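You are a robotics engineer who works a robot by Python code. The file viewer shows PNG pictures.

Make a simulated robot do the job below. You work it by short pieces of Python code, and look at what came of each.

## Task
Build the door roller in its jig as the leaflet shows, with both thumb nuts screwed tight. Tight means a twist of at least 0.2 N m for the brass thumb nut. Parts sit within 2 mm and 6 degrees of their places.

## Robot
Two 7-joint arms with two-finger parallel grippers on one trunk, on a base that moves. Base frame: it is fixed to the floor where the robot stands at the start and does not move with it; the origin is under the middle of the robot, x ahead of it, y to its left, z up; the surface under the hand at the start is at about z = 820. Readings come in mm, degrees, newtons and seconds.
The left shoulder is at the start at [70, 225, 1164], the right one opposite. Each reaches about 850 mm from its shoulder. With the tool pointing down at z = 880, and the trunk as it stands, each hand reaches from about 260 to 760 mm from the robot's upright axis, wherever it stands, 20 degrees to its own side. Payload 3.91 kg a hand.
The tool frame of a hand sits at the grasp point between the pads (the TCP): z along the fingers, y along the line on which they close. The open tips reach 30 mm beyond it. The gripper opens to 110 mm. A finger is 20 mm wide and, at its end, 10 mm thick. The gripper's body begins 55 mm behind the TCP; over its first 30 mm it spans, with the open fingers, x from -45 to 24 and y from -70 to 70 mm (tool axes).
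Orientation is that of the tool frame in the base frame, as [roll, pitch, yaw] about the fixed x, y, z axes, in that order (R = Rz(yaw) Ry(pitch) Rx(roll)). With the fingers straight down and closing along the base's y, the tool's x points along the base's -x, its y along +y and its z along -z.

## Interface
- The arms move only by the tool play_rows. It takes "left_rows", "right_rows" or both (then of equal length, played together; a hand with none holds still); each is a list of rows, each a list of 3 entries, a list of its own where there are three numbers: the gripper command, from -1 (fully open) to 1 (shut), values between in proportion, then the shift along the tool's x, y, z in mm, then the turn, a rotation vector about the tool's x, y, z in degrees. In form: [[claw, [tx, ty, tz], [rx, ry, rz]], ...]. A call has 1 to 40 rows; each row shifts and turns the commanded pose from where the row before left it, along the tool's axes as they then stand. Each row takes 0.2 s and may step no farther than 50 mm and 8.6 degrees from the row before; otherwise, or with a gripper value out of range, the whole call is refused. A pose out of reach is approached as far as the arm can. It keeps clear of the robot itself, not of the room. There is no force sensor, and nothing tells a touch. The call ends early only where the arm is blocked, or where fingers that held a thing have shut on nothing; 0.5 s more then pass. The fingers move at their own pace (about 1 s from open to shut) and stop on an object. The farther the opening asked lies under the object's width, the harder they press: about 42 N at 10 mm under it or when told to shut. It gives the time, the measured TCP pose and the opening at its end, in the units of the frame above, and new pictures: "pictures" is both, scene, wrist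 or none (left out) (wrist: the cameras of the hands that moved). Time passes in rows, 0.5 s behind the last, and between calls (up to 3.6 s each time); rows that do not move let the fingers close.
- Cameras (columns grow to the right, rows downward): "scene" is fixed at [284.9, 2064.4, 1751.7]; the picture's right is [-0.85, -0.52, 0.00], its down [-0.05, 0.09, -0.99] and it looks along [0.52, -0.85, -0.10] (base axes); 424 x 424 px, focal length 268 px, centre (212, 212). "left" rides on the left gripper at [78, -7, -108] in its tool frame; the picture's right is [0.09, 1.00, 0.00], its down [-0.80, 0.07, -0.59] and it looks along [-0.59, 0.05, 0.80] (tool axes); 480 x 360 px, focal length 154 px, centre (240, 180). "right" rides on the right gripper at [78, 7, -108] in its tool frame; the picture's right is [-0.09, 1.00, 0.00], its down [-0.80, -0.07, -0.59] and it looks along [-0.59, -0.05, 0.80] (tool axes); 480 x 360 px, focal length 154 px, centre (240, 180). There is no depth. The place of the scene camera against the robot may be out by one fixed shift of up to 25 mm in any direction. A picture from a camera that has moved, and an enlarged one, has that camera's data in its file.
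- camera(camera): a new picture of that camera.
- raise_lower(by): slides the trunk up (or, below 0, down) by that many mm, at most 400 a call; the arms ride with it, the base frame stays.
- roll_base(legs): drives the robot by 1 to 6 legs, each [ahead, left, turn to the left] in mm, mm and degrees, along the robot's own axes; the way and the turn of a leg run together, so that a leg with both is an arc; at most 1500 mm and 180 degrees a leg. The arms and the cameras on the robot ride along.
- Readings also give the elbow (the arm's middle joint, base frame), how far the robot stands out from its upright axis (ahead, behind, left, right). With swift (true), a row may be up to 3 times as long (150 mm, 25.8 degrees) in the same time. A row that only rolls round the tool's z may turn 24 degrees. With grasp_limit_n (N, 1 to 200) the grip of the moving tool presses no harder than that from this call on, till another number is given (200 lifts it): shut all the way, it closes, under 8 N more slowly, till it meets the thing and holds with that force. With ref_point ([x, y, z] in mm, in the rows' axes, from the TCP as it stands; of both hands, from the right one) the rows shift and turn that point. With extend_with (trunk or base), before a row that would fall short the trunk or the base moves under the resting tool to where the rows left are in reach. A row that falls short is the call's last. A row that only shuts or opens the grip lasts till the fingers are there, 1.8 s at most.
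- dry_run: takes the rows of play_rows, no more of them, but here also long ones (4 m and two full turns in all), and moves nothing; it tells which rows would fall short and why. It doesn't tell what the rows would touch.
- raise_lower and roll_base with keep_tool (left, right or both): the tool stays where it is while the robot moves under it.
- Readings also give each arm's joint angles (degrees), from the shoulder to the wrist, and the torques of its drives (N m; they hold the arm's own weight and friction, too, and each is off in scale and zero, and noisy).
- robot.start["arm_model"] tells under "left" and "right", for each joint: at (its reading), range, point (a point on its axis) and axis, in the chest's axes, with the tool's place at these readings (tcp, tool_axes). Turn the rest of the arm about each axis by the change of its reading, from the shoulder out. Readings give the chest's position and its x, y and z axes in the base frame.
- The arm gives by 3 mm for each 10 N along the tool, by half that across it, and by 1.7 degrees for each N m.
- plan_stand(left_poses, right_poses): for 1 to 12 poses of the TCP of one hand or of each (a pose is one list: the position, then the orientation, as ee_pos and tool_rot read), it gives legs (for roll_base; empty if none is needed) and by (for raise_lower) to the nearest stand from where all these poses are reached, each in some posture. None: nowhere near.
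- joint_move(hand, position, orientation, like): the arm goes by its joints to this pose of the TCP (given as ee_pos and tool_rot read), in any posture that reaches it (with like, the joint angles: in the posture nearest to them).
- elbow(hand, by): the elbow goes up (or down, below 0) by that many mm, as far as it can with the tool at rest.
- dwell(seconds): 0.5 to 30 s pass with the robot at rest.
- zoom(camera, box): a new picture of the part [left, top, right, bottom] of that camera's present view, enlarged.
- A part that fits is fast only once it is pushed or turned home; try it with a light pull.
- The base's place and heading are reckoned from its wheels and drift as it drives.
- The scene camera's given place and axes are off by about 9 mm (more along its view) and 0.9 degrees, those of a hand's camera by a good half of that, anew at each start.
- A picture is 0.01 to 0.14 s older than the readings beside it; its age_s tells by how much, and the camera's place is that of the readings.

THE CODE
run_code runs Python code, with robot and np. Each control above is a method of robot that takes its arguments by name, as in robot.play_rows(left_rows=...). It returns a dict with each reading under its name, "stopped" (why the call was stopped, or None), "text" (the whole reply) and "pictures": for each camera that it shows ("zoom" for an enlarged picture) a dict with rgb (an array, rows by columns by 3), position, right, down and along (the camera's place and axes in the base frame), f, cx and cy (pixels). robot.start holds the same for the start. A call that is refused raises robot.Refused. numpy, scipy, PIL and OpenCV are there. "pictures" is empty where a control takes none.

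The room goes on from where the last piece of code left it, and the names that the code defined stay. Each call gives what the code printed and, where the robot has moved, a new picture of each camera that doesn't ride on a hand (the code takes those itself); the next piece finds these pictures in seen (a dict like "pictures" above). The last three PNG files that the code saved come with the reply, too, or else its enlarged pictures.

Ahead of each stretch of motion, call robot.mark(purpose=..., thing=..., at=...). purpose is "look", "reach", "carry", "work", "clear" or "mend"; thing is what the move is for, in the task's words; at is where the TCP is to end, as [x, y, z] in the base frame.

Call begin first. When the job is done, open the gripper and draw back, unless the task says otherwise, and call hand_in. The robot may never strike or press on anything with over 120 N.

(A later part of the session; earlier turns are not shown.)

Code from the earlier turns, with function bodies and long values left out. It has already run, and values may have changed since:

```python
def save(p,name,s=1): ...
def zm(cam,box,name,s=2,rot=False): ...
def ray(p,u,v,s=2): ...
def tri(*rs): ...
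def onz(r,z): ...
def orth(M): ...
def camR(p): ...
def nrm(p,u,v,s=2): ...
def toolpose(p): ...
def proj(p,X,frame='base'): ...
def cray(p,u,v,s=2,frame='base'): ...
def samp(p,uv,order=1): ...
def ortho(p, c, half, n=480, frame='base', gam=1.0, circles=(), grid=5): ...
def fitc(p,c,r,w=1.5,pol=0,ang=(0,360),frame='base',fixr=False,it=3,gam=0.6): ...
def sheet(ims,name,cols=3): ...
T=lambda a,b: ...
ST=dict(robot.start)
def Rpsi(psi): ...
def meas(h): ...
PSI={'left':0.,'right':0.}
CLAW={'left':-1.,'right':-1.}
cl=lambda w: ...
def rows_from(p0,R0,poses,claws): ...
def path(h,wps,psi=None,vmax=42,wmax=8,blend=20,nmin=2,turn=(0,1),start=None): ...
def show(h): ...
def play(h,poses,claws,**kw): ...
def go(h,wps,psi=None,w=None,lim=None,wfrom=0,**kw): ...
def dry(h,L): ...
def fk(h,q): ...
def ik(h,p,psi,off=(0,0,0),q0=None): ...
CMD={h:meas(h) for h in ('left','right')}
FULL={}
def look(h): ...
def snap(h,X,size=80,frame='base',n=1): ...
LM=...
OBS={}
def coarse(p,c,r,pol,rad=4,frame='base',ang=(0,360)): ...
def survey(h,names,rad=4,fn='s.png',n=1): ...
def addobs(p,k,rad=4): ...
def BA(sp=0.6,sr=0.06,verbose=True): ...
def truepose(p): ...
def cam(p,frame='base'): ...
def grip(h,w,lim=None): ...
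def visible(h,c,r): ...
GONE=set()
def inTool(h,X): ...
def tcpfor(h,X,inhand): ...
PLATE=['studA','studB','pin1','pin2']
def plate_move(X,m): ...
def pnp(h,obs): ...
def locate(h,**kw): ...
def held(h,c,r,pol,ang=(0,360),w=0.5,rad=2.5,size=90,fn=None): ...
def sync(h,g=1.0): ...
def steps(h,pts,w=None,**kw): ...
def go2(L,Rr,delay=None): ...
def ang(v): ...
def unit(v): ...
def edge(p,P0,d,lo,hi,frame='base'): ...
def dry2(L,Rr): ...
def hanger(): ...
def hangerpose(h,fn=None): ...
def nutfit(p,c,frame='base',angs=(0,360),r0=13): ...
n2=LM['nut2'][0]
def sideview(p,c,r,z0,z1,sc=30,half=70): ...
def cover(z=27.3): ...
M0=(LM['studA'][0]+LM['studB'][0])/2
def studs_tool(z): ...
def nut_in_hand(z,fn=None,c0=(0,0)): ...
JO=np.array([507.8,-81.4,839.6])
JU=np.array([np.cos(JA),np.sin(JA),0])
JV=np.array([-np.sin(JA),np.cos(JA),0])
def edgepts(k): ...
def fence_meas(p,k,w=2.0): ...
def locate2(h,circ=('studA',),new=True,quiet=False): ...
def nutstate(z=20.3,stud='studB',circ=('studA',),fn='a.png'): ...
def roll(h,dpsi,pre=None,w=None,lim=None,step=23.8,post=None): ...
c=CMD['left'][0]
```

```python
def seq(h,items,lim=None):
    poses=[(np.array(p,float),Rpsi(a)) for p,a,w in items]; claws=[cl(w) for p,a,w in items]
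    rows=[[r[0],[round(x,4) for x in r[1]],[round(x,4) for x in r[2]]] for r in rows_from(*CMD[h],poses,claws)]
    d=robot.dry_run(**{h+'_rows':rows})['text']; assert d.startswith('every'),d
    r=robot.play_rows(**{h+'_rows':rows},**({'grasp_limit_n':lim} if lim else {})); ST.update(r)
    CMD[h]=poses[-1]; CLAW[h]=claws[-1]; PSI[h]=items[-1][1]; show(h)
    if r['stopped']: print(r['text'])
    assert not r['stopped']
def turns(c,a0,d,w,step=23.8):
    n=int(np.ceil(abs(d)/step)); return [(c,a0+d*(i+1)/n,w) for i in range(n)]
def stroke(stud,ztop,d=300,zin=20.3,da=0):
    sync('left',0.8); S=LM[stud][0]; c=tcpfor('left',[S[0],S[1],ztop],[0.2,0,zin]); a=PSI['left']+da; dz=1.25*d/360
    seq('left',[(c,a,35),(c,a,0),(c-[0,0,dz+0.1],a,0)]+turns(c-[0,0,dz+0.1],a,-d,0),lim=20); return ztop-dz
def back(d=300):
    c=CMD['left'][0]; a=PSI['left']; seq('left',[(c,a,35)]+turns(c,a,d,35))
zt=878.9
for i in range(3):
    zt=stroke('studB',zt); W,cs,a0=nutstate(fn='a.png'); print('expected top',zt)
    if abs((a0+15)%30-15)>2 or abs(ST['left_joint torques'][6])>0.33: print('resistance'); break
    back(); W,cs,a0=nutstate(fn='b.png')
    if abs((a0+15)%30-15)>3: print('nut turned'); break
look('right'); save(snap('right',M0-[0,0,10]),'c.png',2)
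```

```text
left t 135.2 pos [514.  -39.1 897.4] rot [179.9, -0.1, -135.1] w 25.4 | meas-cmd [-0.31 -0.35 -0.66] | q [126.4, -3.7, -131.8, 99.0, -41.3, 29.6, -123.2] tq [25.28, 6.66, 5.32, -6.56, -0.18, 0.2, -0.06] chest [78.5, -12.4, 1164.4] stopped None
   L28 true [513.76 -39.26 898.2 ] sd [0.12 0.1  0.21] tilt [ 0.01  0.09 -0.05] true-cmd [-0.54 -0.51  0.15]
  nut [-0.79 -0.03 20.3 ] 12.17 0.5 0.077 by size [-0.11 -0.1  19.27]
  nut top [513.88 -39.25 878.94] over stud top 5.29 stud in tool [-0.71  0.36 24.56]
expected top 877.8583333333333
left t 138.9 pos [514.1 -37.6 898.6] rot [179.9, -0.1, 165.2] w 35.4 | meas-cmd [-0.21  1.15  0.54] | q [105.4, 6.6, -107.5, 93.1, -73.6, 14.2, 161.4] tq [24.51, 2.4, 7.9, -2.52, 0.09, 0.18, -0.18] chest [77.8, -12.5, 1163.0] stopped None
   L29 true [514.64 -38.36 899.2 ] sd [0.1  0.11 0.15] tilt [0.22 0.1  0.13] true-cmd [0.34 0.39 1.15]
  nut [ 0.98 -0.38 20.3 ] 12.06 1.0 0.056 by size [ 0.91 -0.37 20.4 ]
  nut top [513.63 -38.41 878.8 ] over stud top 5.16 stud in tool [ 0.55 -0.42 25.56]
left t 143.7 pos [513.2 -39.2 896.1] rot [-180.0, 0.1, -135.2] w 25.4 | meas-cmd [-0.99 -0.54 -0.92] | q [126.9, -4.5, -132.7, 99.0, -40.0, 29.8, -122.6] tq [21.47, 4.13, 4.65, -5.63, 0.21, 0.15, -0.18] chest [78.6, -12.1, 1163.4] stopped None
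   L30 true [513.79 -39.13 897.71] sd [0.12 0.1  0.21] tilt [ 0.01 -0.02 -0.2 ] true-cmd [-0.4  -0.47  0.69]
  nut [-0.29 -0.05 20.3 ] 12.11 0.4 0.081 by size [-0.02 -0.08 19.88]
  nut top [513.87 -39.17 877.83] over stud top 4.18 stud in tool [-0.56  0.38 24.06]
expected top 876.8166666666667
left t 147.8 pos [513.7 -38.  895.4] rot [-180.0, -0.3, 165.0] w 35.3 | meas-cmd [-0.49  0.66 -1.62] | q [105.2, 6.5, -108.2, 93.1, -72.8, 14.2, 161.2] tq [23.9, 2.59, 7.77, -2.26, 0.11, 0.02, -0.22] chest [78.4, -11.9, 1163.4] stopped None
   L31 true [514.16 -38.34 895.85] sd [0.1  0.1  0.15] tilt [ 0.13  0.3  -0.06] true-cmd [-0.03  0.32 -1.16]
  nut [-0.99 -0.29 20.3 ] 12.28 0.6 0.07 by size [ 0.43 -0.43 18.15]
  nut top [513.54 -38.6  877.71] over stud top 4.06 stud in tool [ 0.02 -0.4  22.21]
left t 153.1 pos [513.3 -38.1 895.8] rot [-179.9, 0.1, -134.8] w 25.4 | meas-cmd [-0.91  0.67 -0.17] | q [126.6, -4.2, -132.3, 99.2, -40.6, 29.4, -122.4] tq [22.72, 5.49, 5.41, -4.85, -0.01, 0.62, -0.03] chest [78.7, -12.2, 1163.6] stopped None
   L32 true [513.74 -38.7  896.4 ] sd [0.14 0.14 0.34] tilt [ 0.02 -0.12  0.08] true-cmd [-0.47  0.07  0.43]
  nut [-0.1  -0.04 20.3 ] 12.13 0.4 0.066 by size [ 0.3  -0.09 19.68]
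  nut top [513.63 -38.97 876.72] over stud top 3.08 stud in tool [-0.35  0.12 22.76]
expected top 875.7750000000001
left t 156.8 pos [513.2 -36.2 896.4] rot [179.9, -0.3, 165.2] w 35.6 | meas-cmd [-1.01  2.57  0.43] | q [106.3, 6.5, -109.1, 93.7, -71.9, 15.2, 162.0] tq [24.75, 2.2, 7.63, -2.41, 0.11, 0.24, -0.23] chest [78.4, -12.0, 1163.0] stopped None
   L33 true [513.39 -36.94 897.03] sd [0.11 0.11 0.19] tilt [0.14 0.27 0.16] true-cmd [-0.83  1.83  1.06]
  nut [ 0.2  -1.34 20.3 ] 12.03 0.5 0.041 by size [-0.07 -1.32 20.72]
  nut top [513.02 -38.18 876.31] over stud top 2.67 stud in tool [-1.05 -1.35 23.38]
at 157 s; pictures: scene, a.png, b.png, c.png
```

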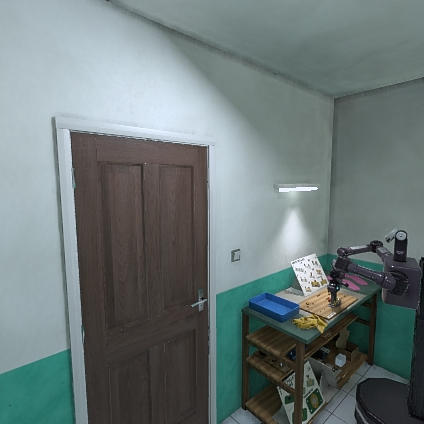

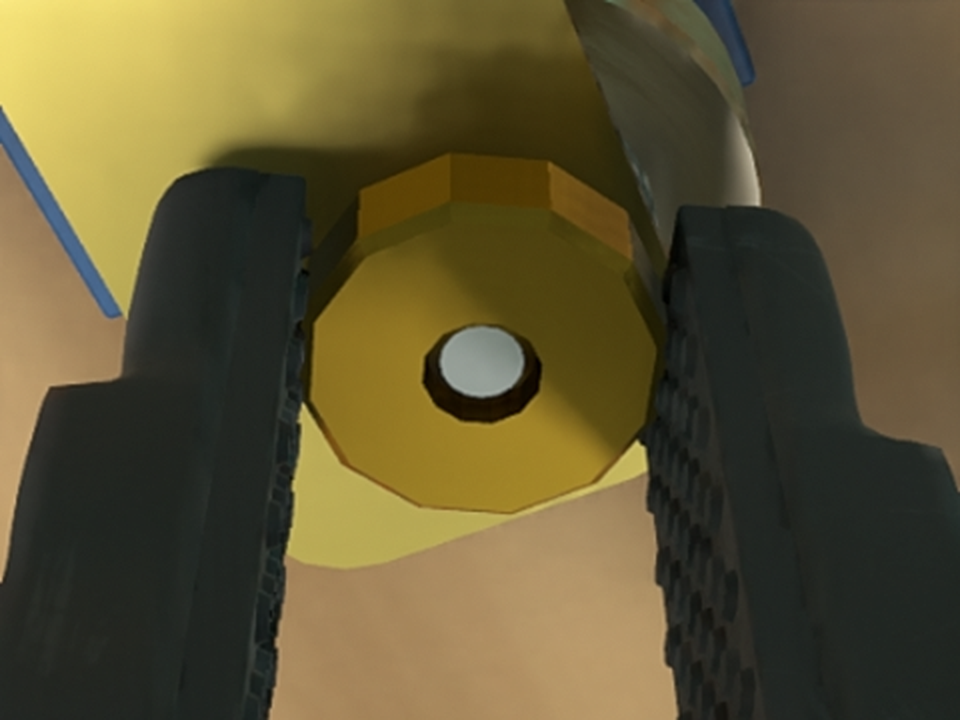

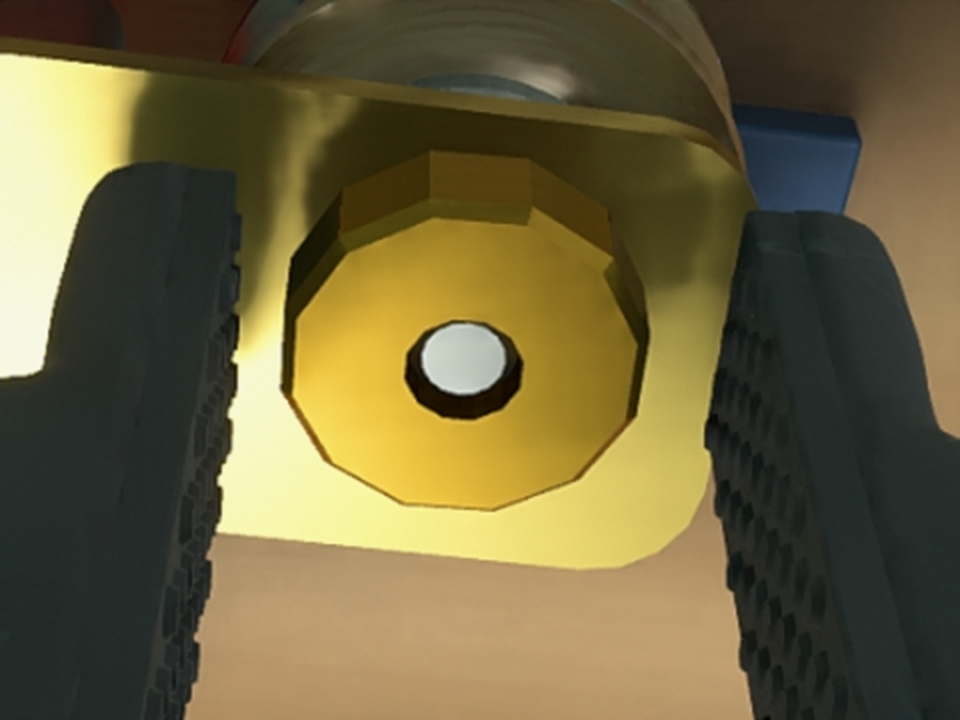

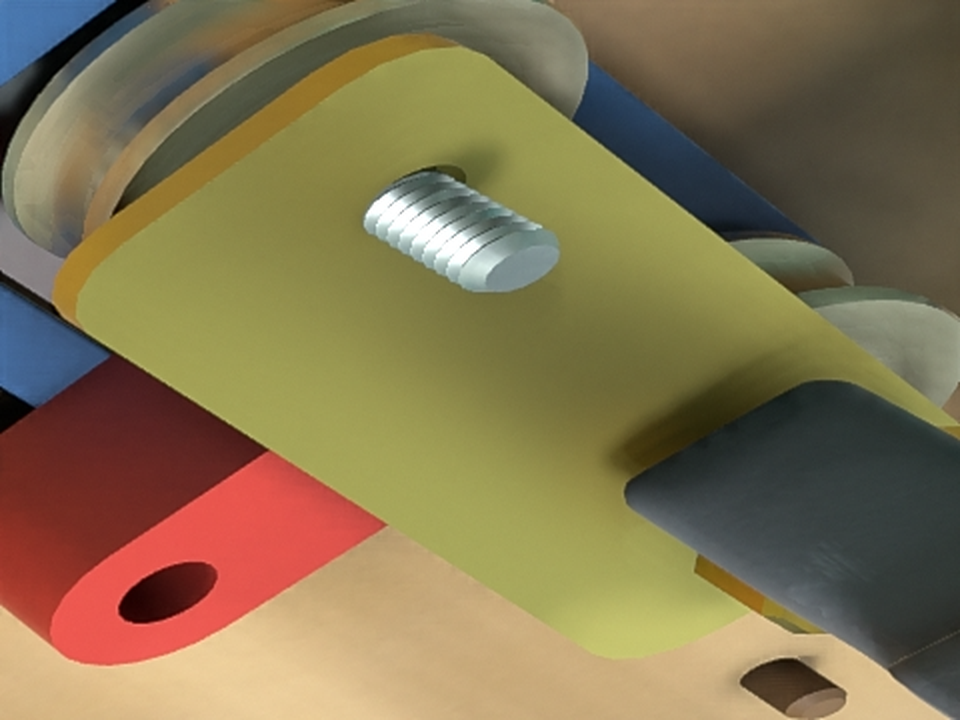

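```python
AB=('studA','studB')
t,R=locate2('left',circ=AB,new=False); print(inTool('left',LM['studB'][0]))
zt=stroke('studB',876.0); W,cs,a0=nutstate(circ=AB,fn='a.png'); print('expected top',zt)
look('right'); save(snap('right',M0-[0,0,10]),'c.png',2)
```

```text
L33 {'nearR': (2, 0.02), 'eRn': (6, -0.01), 'endL': (12, -0.05), 'eLn': (21, -0.03), 'endR': (6, -0.09), 'near': (46, -0.0)} ['studA', 'studB'] plate [-0.12  0.05  0.17]
   L33 true [513.39 -36.98 896.99] sd [0.09 0.1  0.12] tilt [0.14 0.28 0.17] true-cmd [-0.83  1.79  1.01]
[-0.79 -1.29 23.34]
left t 161.6 pos [512.6 -39.3 894.4] rot [-180.0, 0.0, -134.8] w 25.8 | meas-cmd [-1.4  -0.83 -0.76] | q [127.0, -4.4, -132.7, 99.3, -39.7, 29.6, -121.9] tq [22.99, 5.21, 5.35, -6.88, 0.07, -0.03, -0.38] chest [78.2, -12.1, 1162.9] stopped None
   L34 true [513.03 -39.57 895.47] sd [0.1  0.12 0.11] tilt [-0.09  0.03  0.1 ] true-cmd [-0.97 -1.1   0.32]
  nut [-0.92  0.09 20.3 ] 12.11 22.9 0.105 by size [-0.65  0.07 19.88]
  nut top [513.43 -39.1  875.59] over stud top 1.94 stud in tool [-1.33  0.13 21.83]
expected top 874.9583333333334
at 162 s; pictures: scene, a.png, c.png
```

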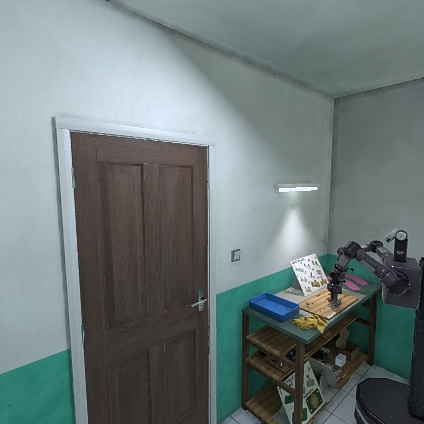

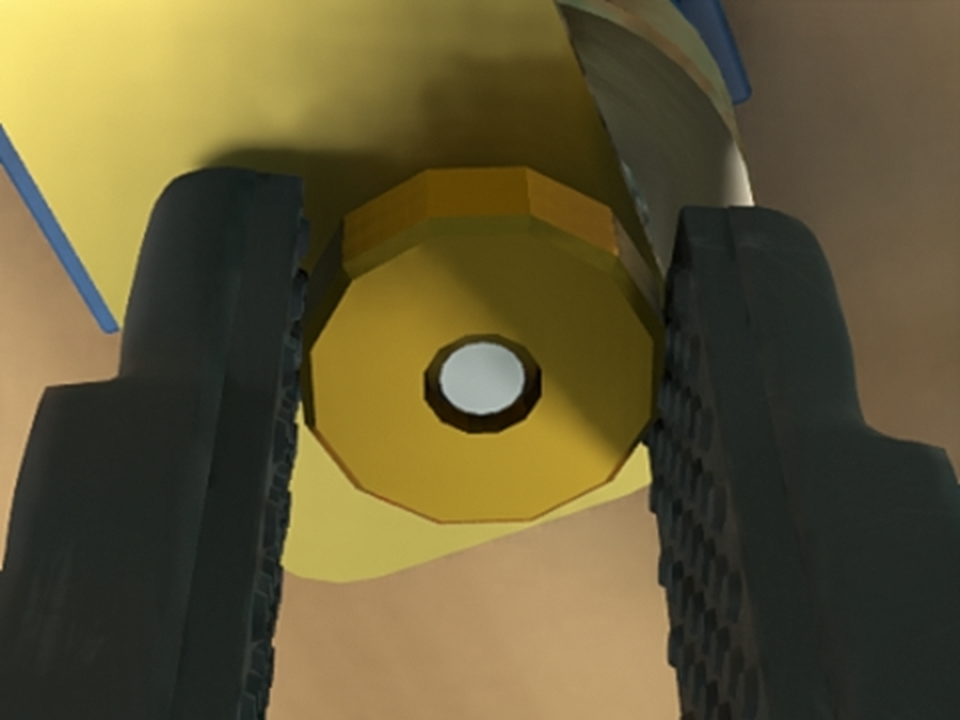

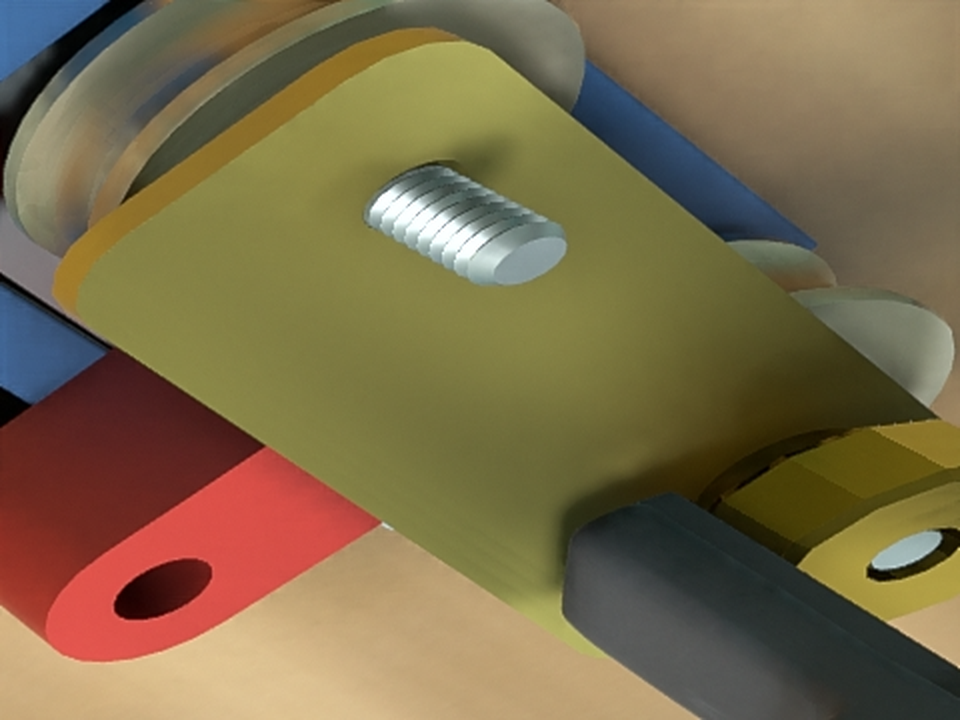

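```python
SAVE={k:LM[k][0].copy() for k in PLATE}
def both_circle(c,r,angL=(0,360),angR=(0,360),rad=3,ims=None,pol=0,w=0.35):
    rs=[]
    for h,an in (('left',angL),('right',angR)):
        p=snap(h,c,n=2); cc,rr,e=fitc(p,coarse(p,np.array(c,float),r,pol,rad,ang=an),r,w,pol,ang=an,fixr=an!=(0,360)); rs.append(cray(p,*proj(p,cc),s=1))
        if ims is not None: ims.append(ortho(p,cc,max(2*r,8),300,gam=0.8,circles=[(cc[0],cc[1],rr)]))
    X,e=tri(*rs); return X,e
def uvz(X): return np.array([(X-JO)@JU,(X-JO)@JV,X[2]])
locate2('right',circ=(),new=False); locate2('left',circ=(),new=False)
ims=[]
X,e=both_circle(LM['studA'][0],3,ims=ims); print('studA',uvz(X),e)
X,e=both_circle(LM['studB'][0],3,ims=ims,pol=-1); print('studB',uvz(X),e)
X,e=both_circle(LM['studB'][0]+[0,0,1.5],4.17,ims=ims,pol=1); print('nutB',uvz(X),e)
print('start',uvz(np.array([488.67,-119.46,873.62])),uvz(np.array([513.98,-39.2,873.65])))
sheet(ims,'a.png',4)
save(snap('left',M0-[0,0,15],size=170),'b.png',2)
zm('scene',[322,300,342,316],'c.png',2);
```

```text
R39 {'far': (98, -0.02), 'eRf': (42, 0.17), 'eRn': (28, -0.01), 'endR': (73, 0.04), 'near': (109, 0.01), 'farR': (42, -0.04)} [] plate [0. 0. 0.]
   R39 true [ 505.71 -364.7   914.15] sd [0.27 0.36 0.39] tilt [-0.01 -0.19  0.28] true-cmd [ 0.71  0.3  -0.85]
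L34 {'far': (39, 0.0), 'eRf': (5, -0.01), 'nearL': (3, -0.0), 'endR': (17, 0.0)} [] plate [0. 0. 0.]
   L34 true [512.92 -39.54 895.74] sd [0.13 0.11 0.21] tilt [-0.08  0.02  0.09] true-cmd [-1.08 -1.07  0.58]
studA [ -8.32 -41.48 873.95] [0.02, 0.02]
studB [ -7.24  42.63 873.98] [0.08, 0.08]
nutB [ -7.09  42.68 874.77] [0.11, 0.11]
start [ -6.84 -42.05 873.62] [ -6.76  42.11 873.65]
at 162 s; pictures: a.png, b.png, c.png
```

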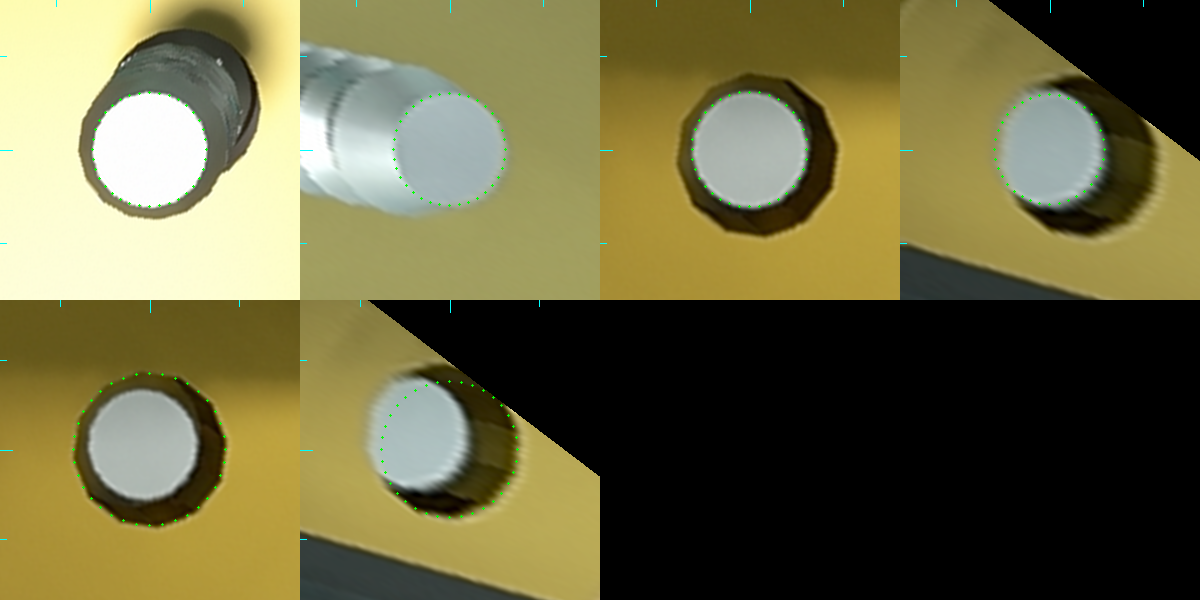

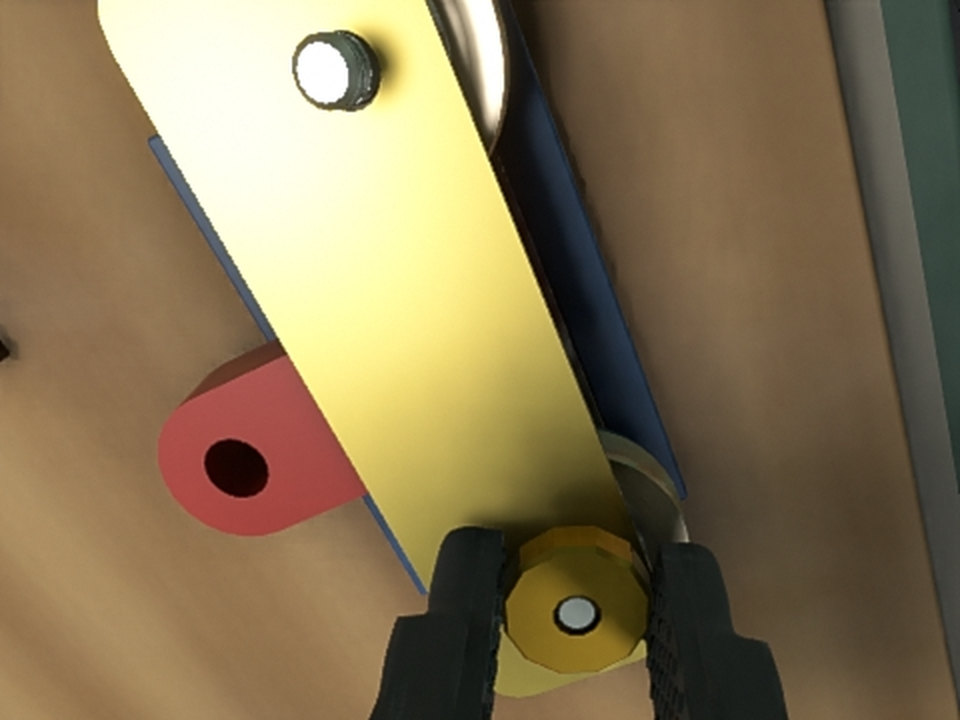

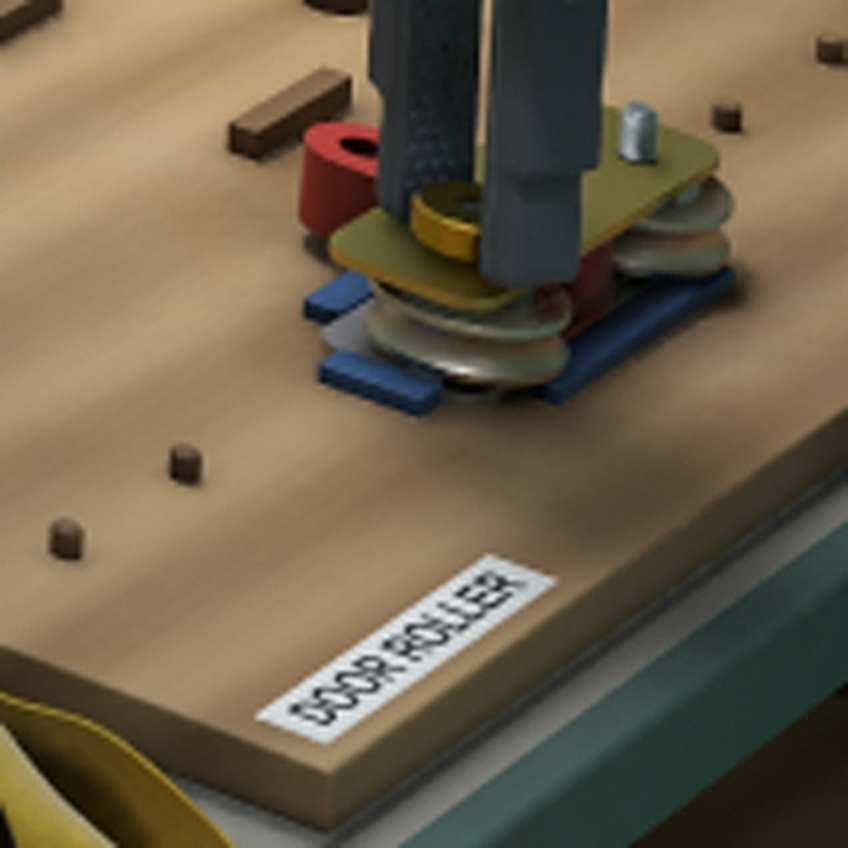

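```python
c=CMD['left'][0]; a=PSI['left']
seq('left',[(c-[0.3,0.3,0.5],a,0),(c-[0.3,0.3,0.5],a,0)]+turns(c-[0.3,0.3,0.5],a,-12,0,4),lim=34)
W,cs,a0=nutstate(circ=(),fn='a.png')
seq('left',turns(CMD['left'][0],PSI['left'],-12,0,4))
W,cs,a0=nutstate(circ=(),fn='b.png')
```

```text
left t 163.0 pos [512.3 -39.4 894.2] rot [-179.9, 0.1, -146.4] w 25.8 | meas-cmd [-1.4  -0.63 -0.46] | q [125.9, -3.8, -131.7, 98.9, -41.5, 29.1, -134.4] tq [22.43, 3.91, 5.34, -5.64, 0.5, -0.22, -0.55] chest [77.7, -10.7, 1162.3] stopped None
   L35 true [512.66 -39.68 895.14] sd [0.24 0.33 0.79] tilt [-0.06  0.01  0.53] true-cmd [-1.04 -0.91  0.48]
  nut [-1.46  0.18 20.3 ] 12.22 12.1 0.082 by size [-0.44  0.07 18.76]
  nut top [512.99 -39.4  876.38] over stud top 2.74 stud in tool [-1.63  0.28 21.49]
left t 164.0 pos [512.3 -39.2 894. ] rot [180.0, -0.2, -158.8] w 25.4 | meas-cmd [-1.4  -0.43 -0.66] | q [127.5, -5.1, -133.5, 99.2, -38.5, 30.1, -145.2] tq [22.31, 5.08, 4.87, -6.82, 0.35, -0.48, -0.53] chest [77.7, -10.7, 1162.3] stopped None
   L36 true [512.31 -39.22 895.32] sd [0.1  0.11 0.2 ] tilt [0.03 0.07 0.26] true-cmd [-1.39 -0.45  0.66]
  nut [-1.54  0.16 20.3 ] 12.27 0.1 0.098 by size [-0.17  0.01 18.25]
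  nut top [512.44 -39.14 877.07] over stud top 3.42 stud in tool [-1.71  0.02 21.67]
at 164 s; pictures: scene, a.png, b.png
```

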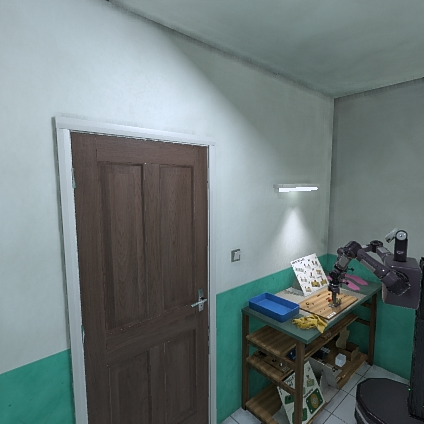

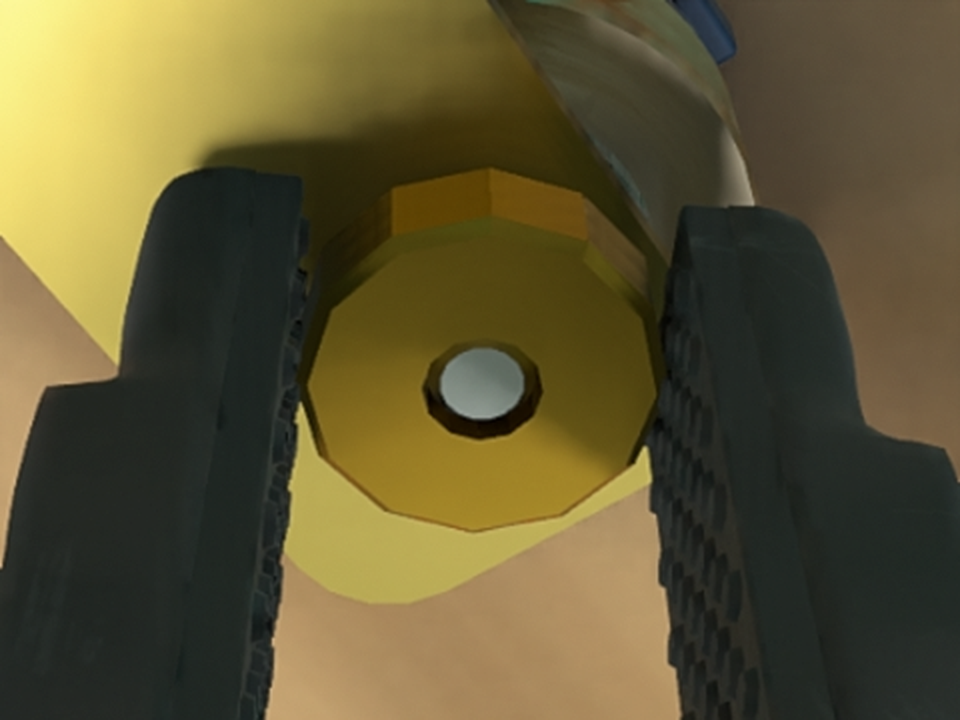

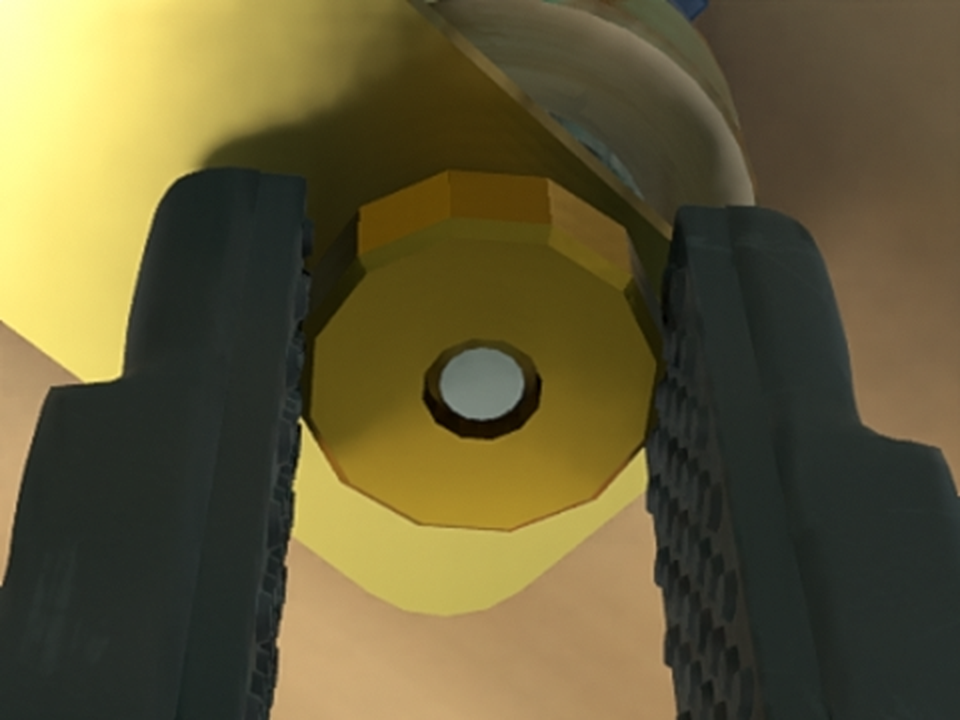

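```python
def goswift(h,wps,psi,w=None,**kw):
    poses,psi=path(h,wps,psi,**kw); claws=[CLAW[h] if w is None else cl(w)]*len(poses)
    d=robot.dry_run(**{h+'_rows':rows_from(*CMD[h],poses,claws)})['text']; assert d.startswith('every'),d
    play(h,poses,claws,swift=True); PSI[h]=psi
q=OBS[('L1','nut1')][0]; print('leaflet corner',onz(cray(q,237,335),822))
c=CMD['left'][0]
robot.mark(purpose='clear',thing='first thumb nut',at=list(c))
grip('left',38)
robot.mark(purpose='reach',thing='second thumb nut',at=[n2[0],n2[1],868.2])
goswift('left',[[c[0],c[1],935],[n2[0],n2[1],925],[n2[0],n2[1],886]],-46,vmax=30,blend=18,turn=(0.08,0.9),wmax=22)
t,R=locate('left',skip=AB); print(inTool('left',n2)); nut_in_hand(inTool('left',n2)[2],fn='a.png'); save(FULL['left'],'b.png',2)
locate2('right',circ=()); save(snap('right',M0-[0,0,15],size=100),'c.png',2)
```

```text
leaflet corner [ 738.83 -129.49  822.  ]
left t 164.7 pos [513.2 -39.8 893.5] rot [179.9, -0.2, -158.8] w 38.2 | meas-cmd [-0.5  -1.03 -1.16] | q [127.4, -5.2, -133.6, 99.1, -38.5, 30.1, -145.3] tq [22.85, 5.6, 5.0, -5.47, 0.04, 0.15, -0.14] chest [77.9, -12.7, 1162.5] stopped None
left t 169.4 pos [686.5  31.5 885.6] rot [-179.8, -0.3, 133.7] w 38.2 | meas-cmd [ 0.31 -0.71 -0.4 ] | q [100.1, -2.5, -120.3, 46.8, -73.8, 28.1, 94.3] tq [30.49, 1.99, 5.03, -4.75, 0.11, -0.09, -0.2] chest [78.4, -12.3, 1162.2] stopped None
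  plate moved [0. 0. 0.]
L37 {'nut2': 0.0} vc [-0.7  -0.41 -0.15 -0.    0.    0.  ] sd [0.45 0.38 1.05]
  true [686.99  30.9  886.33] tilt [ 0.19  0.25 -0.3 ] true-cmd [ 0.8  -1.31  0.33]
[ 1.29  0.36 38.51]
  nut [ 1.28  0.34 38.51] 12.14 29.8 0.022 by size [ 1.75  0.29 37.68]
R40 {'far': (100, -0.03), 'eRf': (42, 0.16), 'eRn': (28, -0.0), 'endR': (73, 0.0), 'near': (110, 0.01), 'farR': (42, -0.02)} [] plate [0. 0. 0.]
   R40 true [ 505.75 -364.62  914.  ] sd [0.26 0.36 0.38] tilt [-0.01 -0.19  0.28] true-cmd [ 0.75  0.38 -1.  ]
at 169 s; pictures: scene, a.png, b.png, c.png
```

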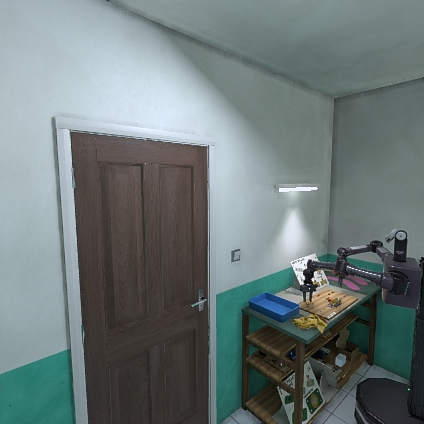

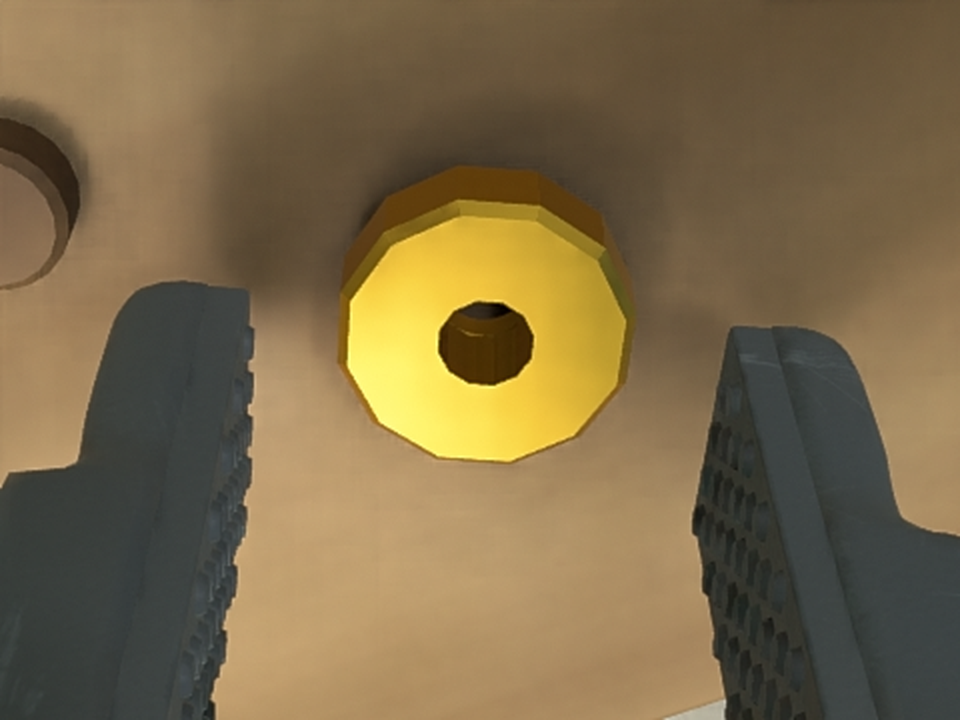

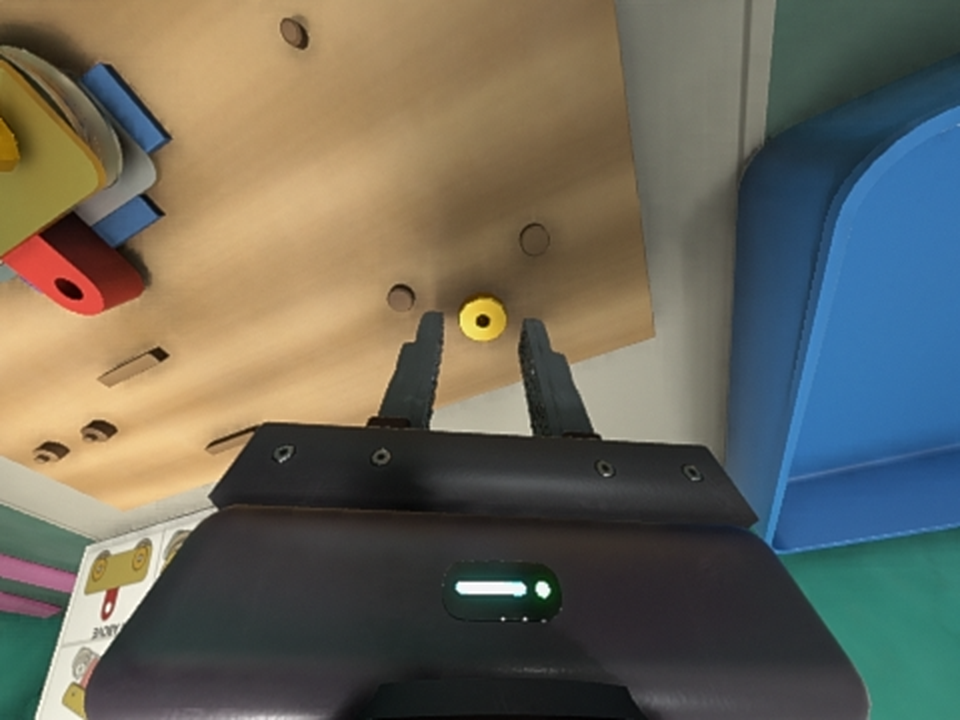

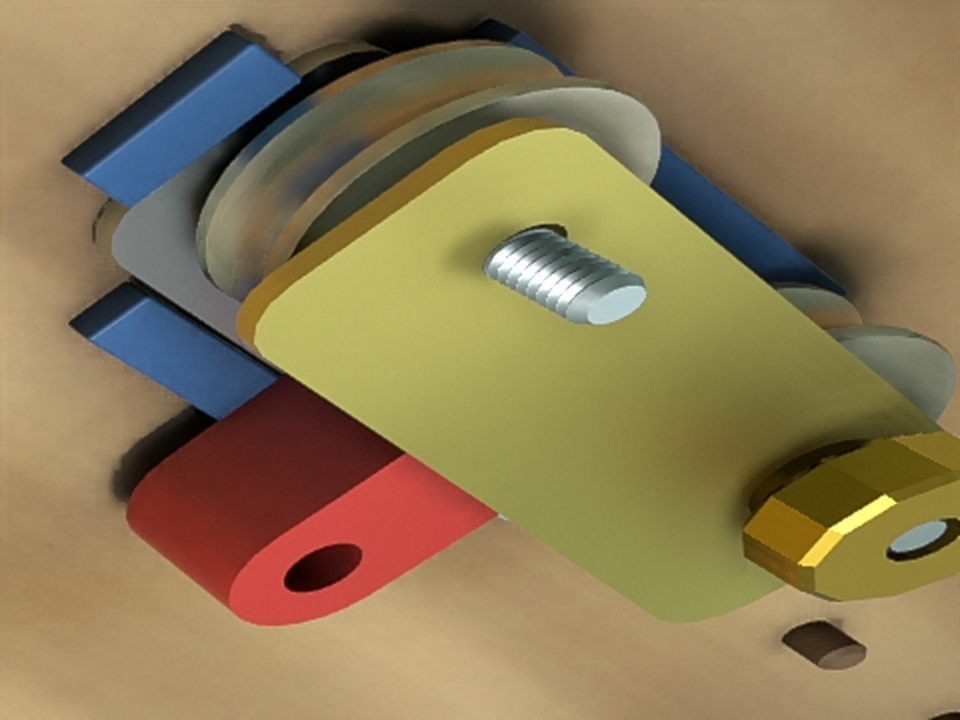

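```python
def studray(h,k,pol=0):
    p=snap(h,LM[k][0],n=2); cc,rr,e=fitc(p,coarse(p,LM[k][0],3,pol,3),3,0.35,pol); print('  ',h,k,cc,round(rr,2),round(e,2)); return cray(p,*proj(p,cc),s=1)
rA=studray('right','studA'); rB=studray('right','studB',-1)
c,Rc=CMD['left']
go('left',[c+Rc.apply([1.25,0.25,38.1-20.3])],vmax=8)
look('left'); cn,cs,a0=nut_in_hand(20.3)
assert abs(cs[0])<1.3 and abs(cs[1])<1.5 and 18.5<cs[2]<22
grip('left',0,20); GONE.add('nut2')
look('left'); cn,cs,a0=nut_in_hand(20.3,fn='a.png')
assert 23<ST['left_width']<27
A=onz(rA,874.0); print(A,uvz(A)); ih=cs+[0,0,13.1]; c=CMD['left'][0]; psi=-32
tg=A+[0,0,3]-Rpsi(psi).apply(ih)+[0.3,0.5,0]
dry('left',[(c[0],c[1],928,-46),(*tg[:2],928,psi),(*tg[:2],895,psi)])
robot.mark(purpose='carry',thing='second thumb nut onto the right stud',at=[tg[0],tg[1],900.5])
go('left',[[c[0],c[1],930],[tg[0],tg[1],930],tg],psi=psi,vmax=30,blend=18,turn=(0.2,0.8))
t,R=locate2('left',circ=())
B,e=tri(studray('left','studB',-1),rB); print('B',B,uvz(B),e)
zz=np.arange(872,876,0.01); A=min((onz(rA,z) for z in zz),key=lambda X:abs(np.linalg.norm(X-B)-84.15)); print('A',A,uvz(A),inTool('left',A))
cn,cs,a0=nut_in_hand(20.3); save(snap('left',[0,30,33],frame='tool',n=2,size=160),'b.png',2)
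```

```text
right studA [ 487.53 -118.04  873.62] 3.0 0.05
   right studB [513.73 -38.   873.65] 2.91 0.08
left t 170.6 pos [686.5  31.9 867.8] rot [-179.8, -0.3, 133.7] w 38.2 | meas-cmd [ 1.   -1.38 -0.4 ] | q [98.2, -2.0, -120.2, 47.2, -72.4, 26.5, 94.7] tq [30.78, 0.91, 5.02, -4.97, 0.07, 0.2, -0.24] chest [78.3, -12.2, 1162.2] stopped None
  nut [-0.92  0.07 20.3 ] 12.1 29.7 0.025 by size [-0.71  0.05 19.99]
left t 172.3 pos [685.8  31.8 869.1] rot [-179.9, -0.2, 134.1] w 25.4 | meas-cmd [ 0.3  -1.48  0.9 ] | q [98.2, -2.0, -120.1, 47.1, -72.5, 26.5, 94.9] tq [29.27, 0.14, 4.79, -4.84, 0.05, 0.24, -0.2] chest [78.1, -12.2, 1162.2] stopped None
  nut [-0.53 -0.05 20.3 ] 12.03 29.9 0.027 by size [-0.81 -0.02 20.72]
[ 487.38 -118.68  874.  ] [ -8.3  -41.69 874.  ]
every row is in reach
left t 176.5 pos [ 485.6 -117.7  909.2] rot [-180.0, 0.0, 147.7] w 25.3 | meas-cmd [-1.4   0.04 -1.62] | q [108.8, -7.4, -107.9, 86.2, -70.7, 19.7, 151.7] tq [22.64, 4.5, 7.66, -3.36, 0.08, -0.04, -0.16] chest [77.3, -12.9, 1164.5] stopped None
L40 {'nearR': (2, 0.2), 'eRn': (21, -0.1), 'endL': (6, -0.05), 'eLn': (5, -0.06), 'endR': (36, -0.05), 'near': (46, 0.05), 'nearL': (3, 0.09)} [] plate [0. 0. 0.]
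   L40 true [ 486.13 -117.97  910.72] sd [0.11 0.12 0.17] tilt [ 0.03 -0.04 -0.33] true-cmd [-0.87 -0.23 -0.1 ]
   left studB [514.   -38.47 873.65] 3.07 0.03
B [513.65 -38.59 873.98] [ -7.26  42.59 873.98] [0.1, 0.1]
A [ 487.41 -118.55  873.92] [ -8.31 -41.55 873.92] [-1.38  0.17 36.8 ]
  nut [-0.54 -0.04 20.3 ] 12.02 29.9 0.026 by size [-0.89 -0.01 20.82]
at 177 s; pictures: scene, a.png, b.png
```

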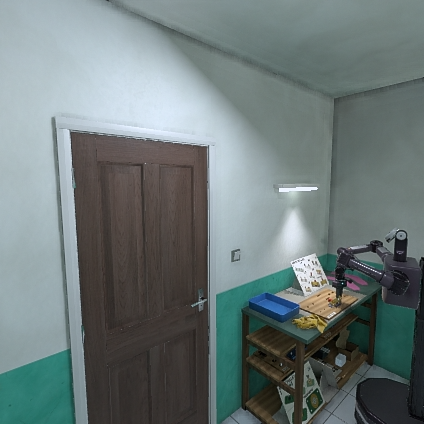

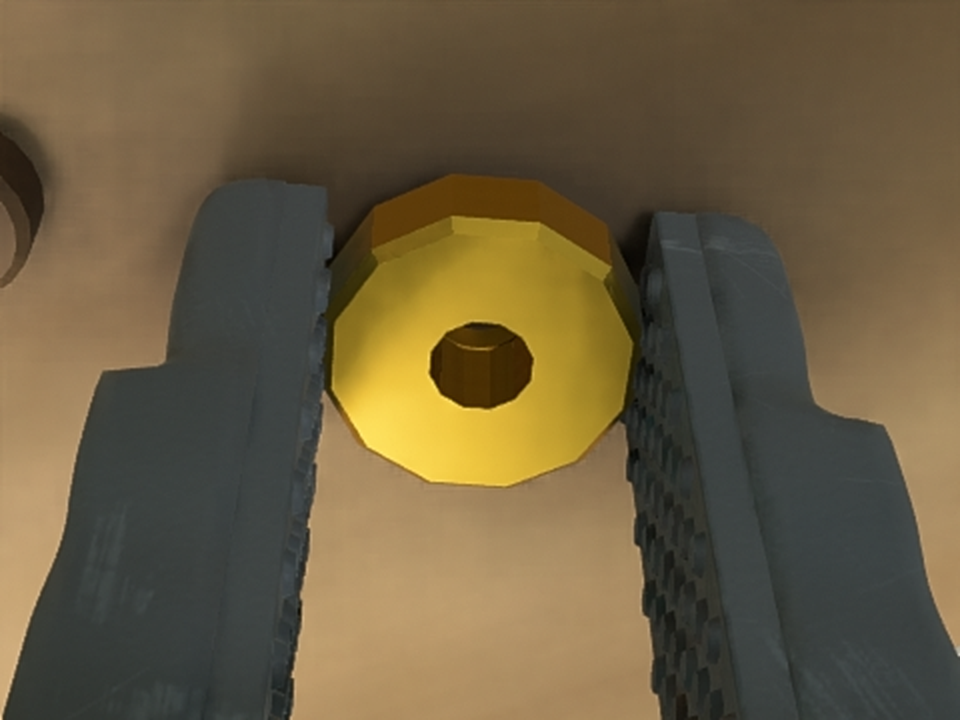

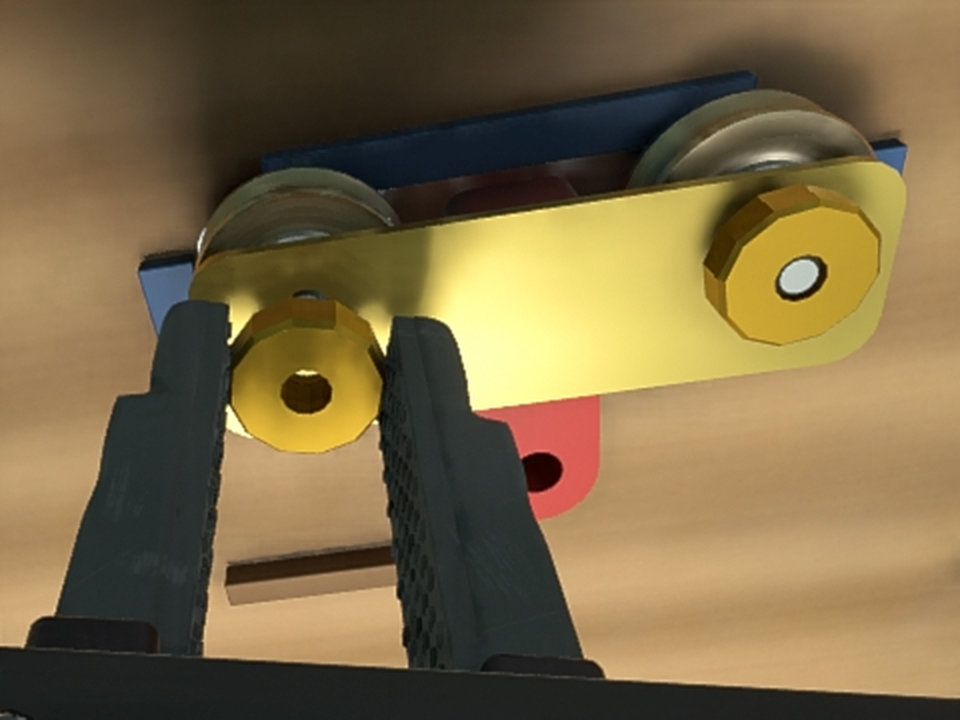

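```python
LM['studA'][0]=A.copy(); LM['studB'][0]=B.copy(); LM['studB'][2]=-1
ih=np.array([-0.85,0,33.9]); sync('left',0.7)
steps('left',[tcpfor('left',A-[0,0,d],ih) for d in (-1.8,-0.7,0.5,2,4,6,7.8,9.0)])
W,cs,a0=nutstate(20.8,'studA',circ=('studB',))
```

```text
left t 178.3 pos [ 487.7 -119.1  900.9] rot [179.9, 0.0, 147.7] w 25.3 | meas-cmd [ 1.03 -0.99  2.08] | q [107.6, -7.9, -108.7, 85.4, -70.2, 18.9, 151.4] tq [19.43, 2.53, 5.72, -3.42, 0.24, -0.32, -0.17] chest [77.1, -11.6, 1164.4] stopped None
   L41 true [ 487.1  -118.25  901.27] sd [0.11 0.11 0.17] tilt [ 0.01 -0.07 -0.26] true-cmd [ 0.43 -0.14  2.45]
  nut [-0.79 -0.02 20.8 ] 12.15 29.9 0.052 by size [-0.25 -0.07 19.97]
  nut top [ 487.3  -118.44  881.3 ] over stud top 7.38 stud in tool [-0.43 -0.15 27.35]
at 178 s; pictures: scene, a.png
```

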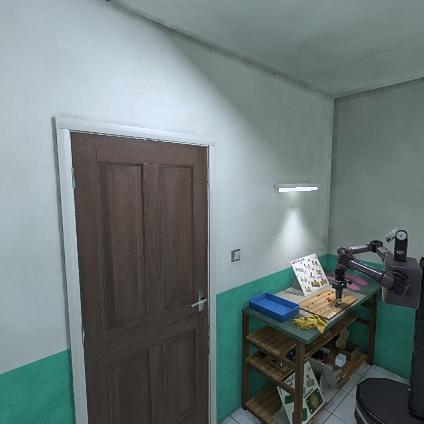

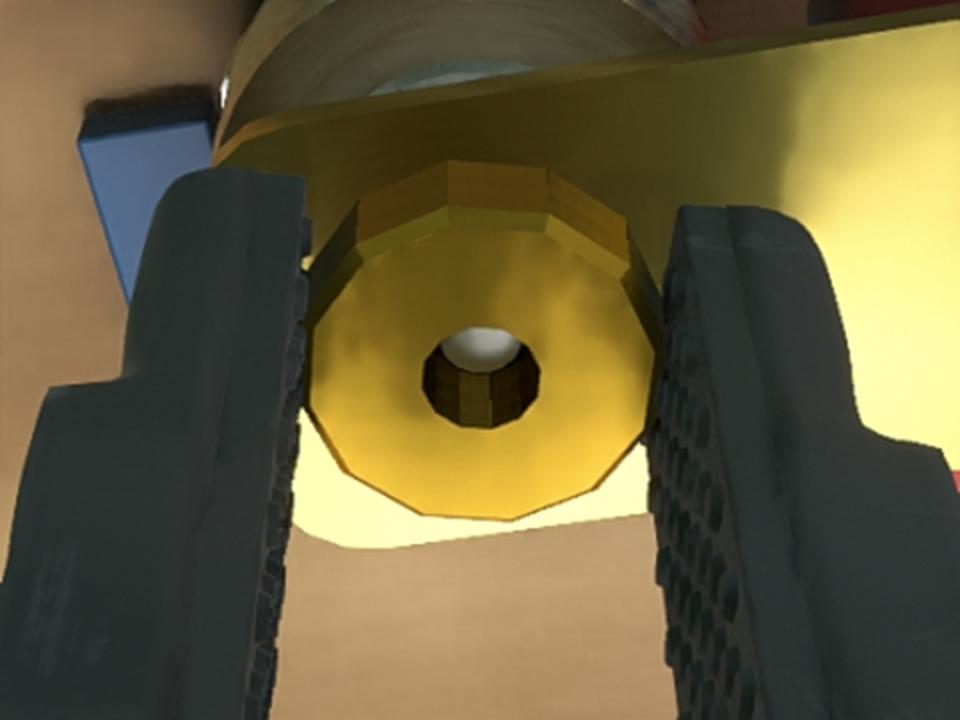

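```python
c=CMD['left'][0]; a=PSI['left']
robot.mark(purpose='work',thing='second thumb nut',at=[A[0],A[1],895.4])
c2=c+Rpsi(a).apply([-0.45,0,0])
seq('left',[(c2,a,0)]+turns(c2,a,-300,0))
W,cs,a0=nutstate(20.8,'studA',circ=('studB',),fn='c.png'); z1=truepose(FULL['left'])[0][2]; print('went down',901.27-z1)
assert 0.6<901.27-z1<1.6 and abs((a0+15)%30-15)<2
zt=z1-20.7
for d in (300,300,330):
    back(-32-PSI['left']); W,cs,a0=nutstate(20.3,'studA',circ=('studB',),fn='b.png')
    assert abs((a0+15)%30-15)<3
    zt=stroke('studA',zt,d); W,cs,a0=nutstate(20.3,'studA',circ=('studB',),fn='a.png'); print('expected top',zt)
    if abs((a0+15)%30-15)>2 or abs(ST['left_joint torques'][6])>0.33: print('resistance'); break
```

```text
left t 181.7 pos [ 486.7 -119.6  898.2] rot [179.9, 0.1, -152.1] w 25.5 | meas-cmd [-0.35 -1.25 -0.62] | q [121.5, -13.1, -122.7, 90.0, -49.4, 30.4, -137.0] tq [22.77, 6.46, 4.66, -5.83, -0.27, 0.26, -0.18] chest [78.5, -11.6, 1162.7] stopped None
   L42 true [ 487.39 -119.13  899.04] sd [0.43 0.55 0.68] tilt [ 0.12  0.01 -0.21] true-cmd [ 0.34 -0.78  0.22]
  nut [-1.29  0.18 20.8 ] 12.22 30.0 0.13 by size [-0.27  0.07 19.25]
  nut top [ 487.59 -118.9   879.79] over stud top 5.87 stud in tool [-0.26  0.41 25.12]
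went down 2.231812392660686
Traceback (most recent call last):
  File "code73", line 7, in <module>
    assert 0.6<901.27-z1<1.6 and abs((a0+15)%30-15)<2
           ^^^^^^^^^^^^^^^^^^^^^^^^^^^^^^^^^^^^^^^^^^
AssertionError
at 182 s; pictures: scene, c.png
```

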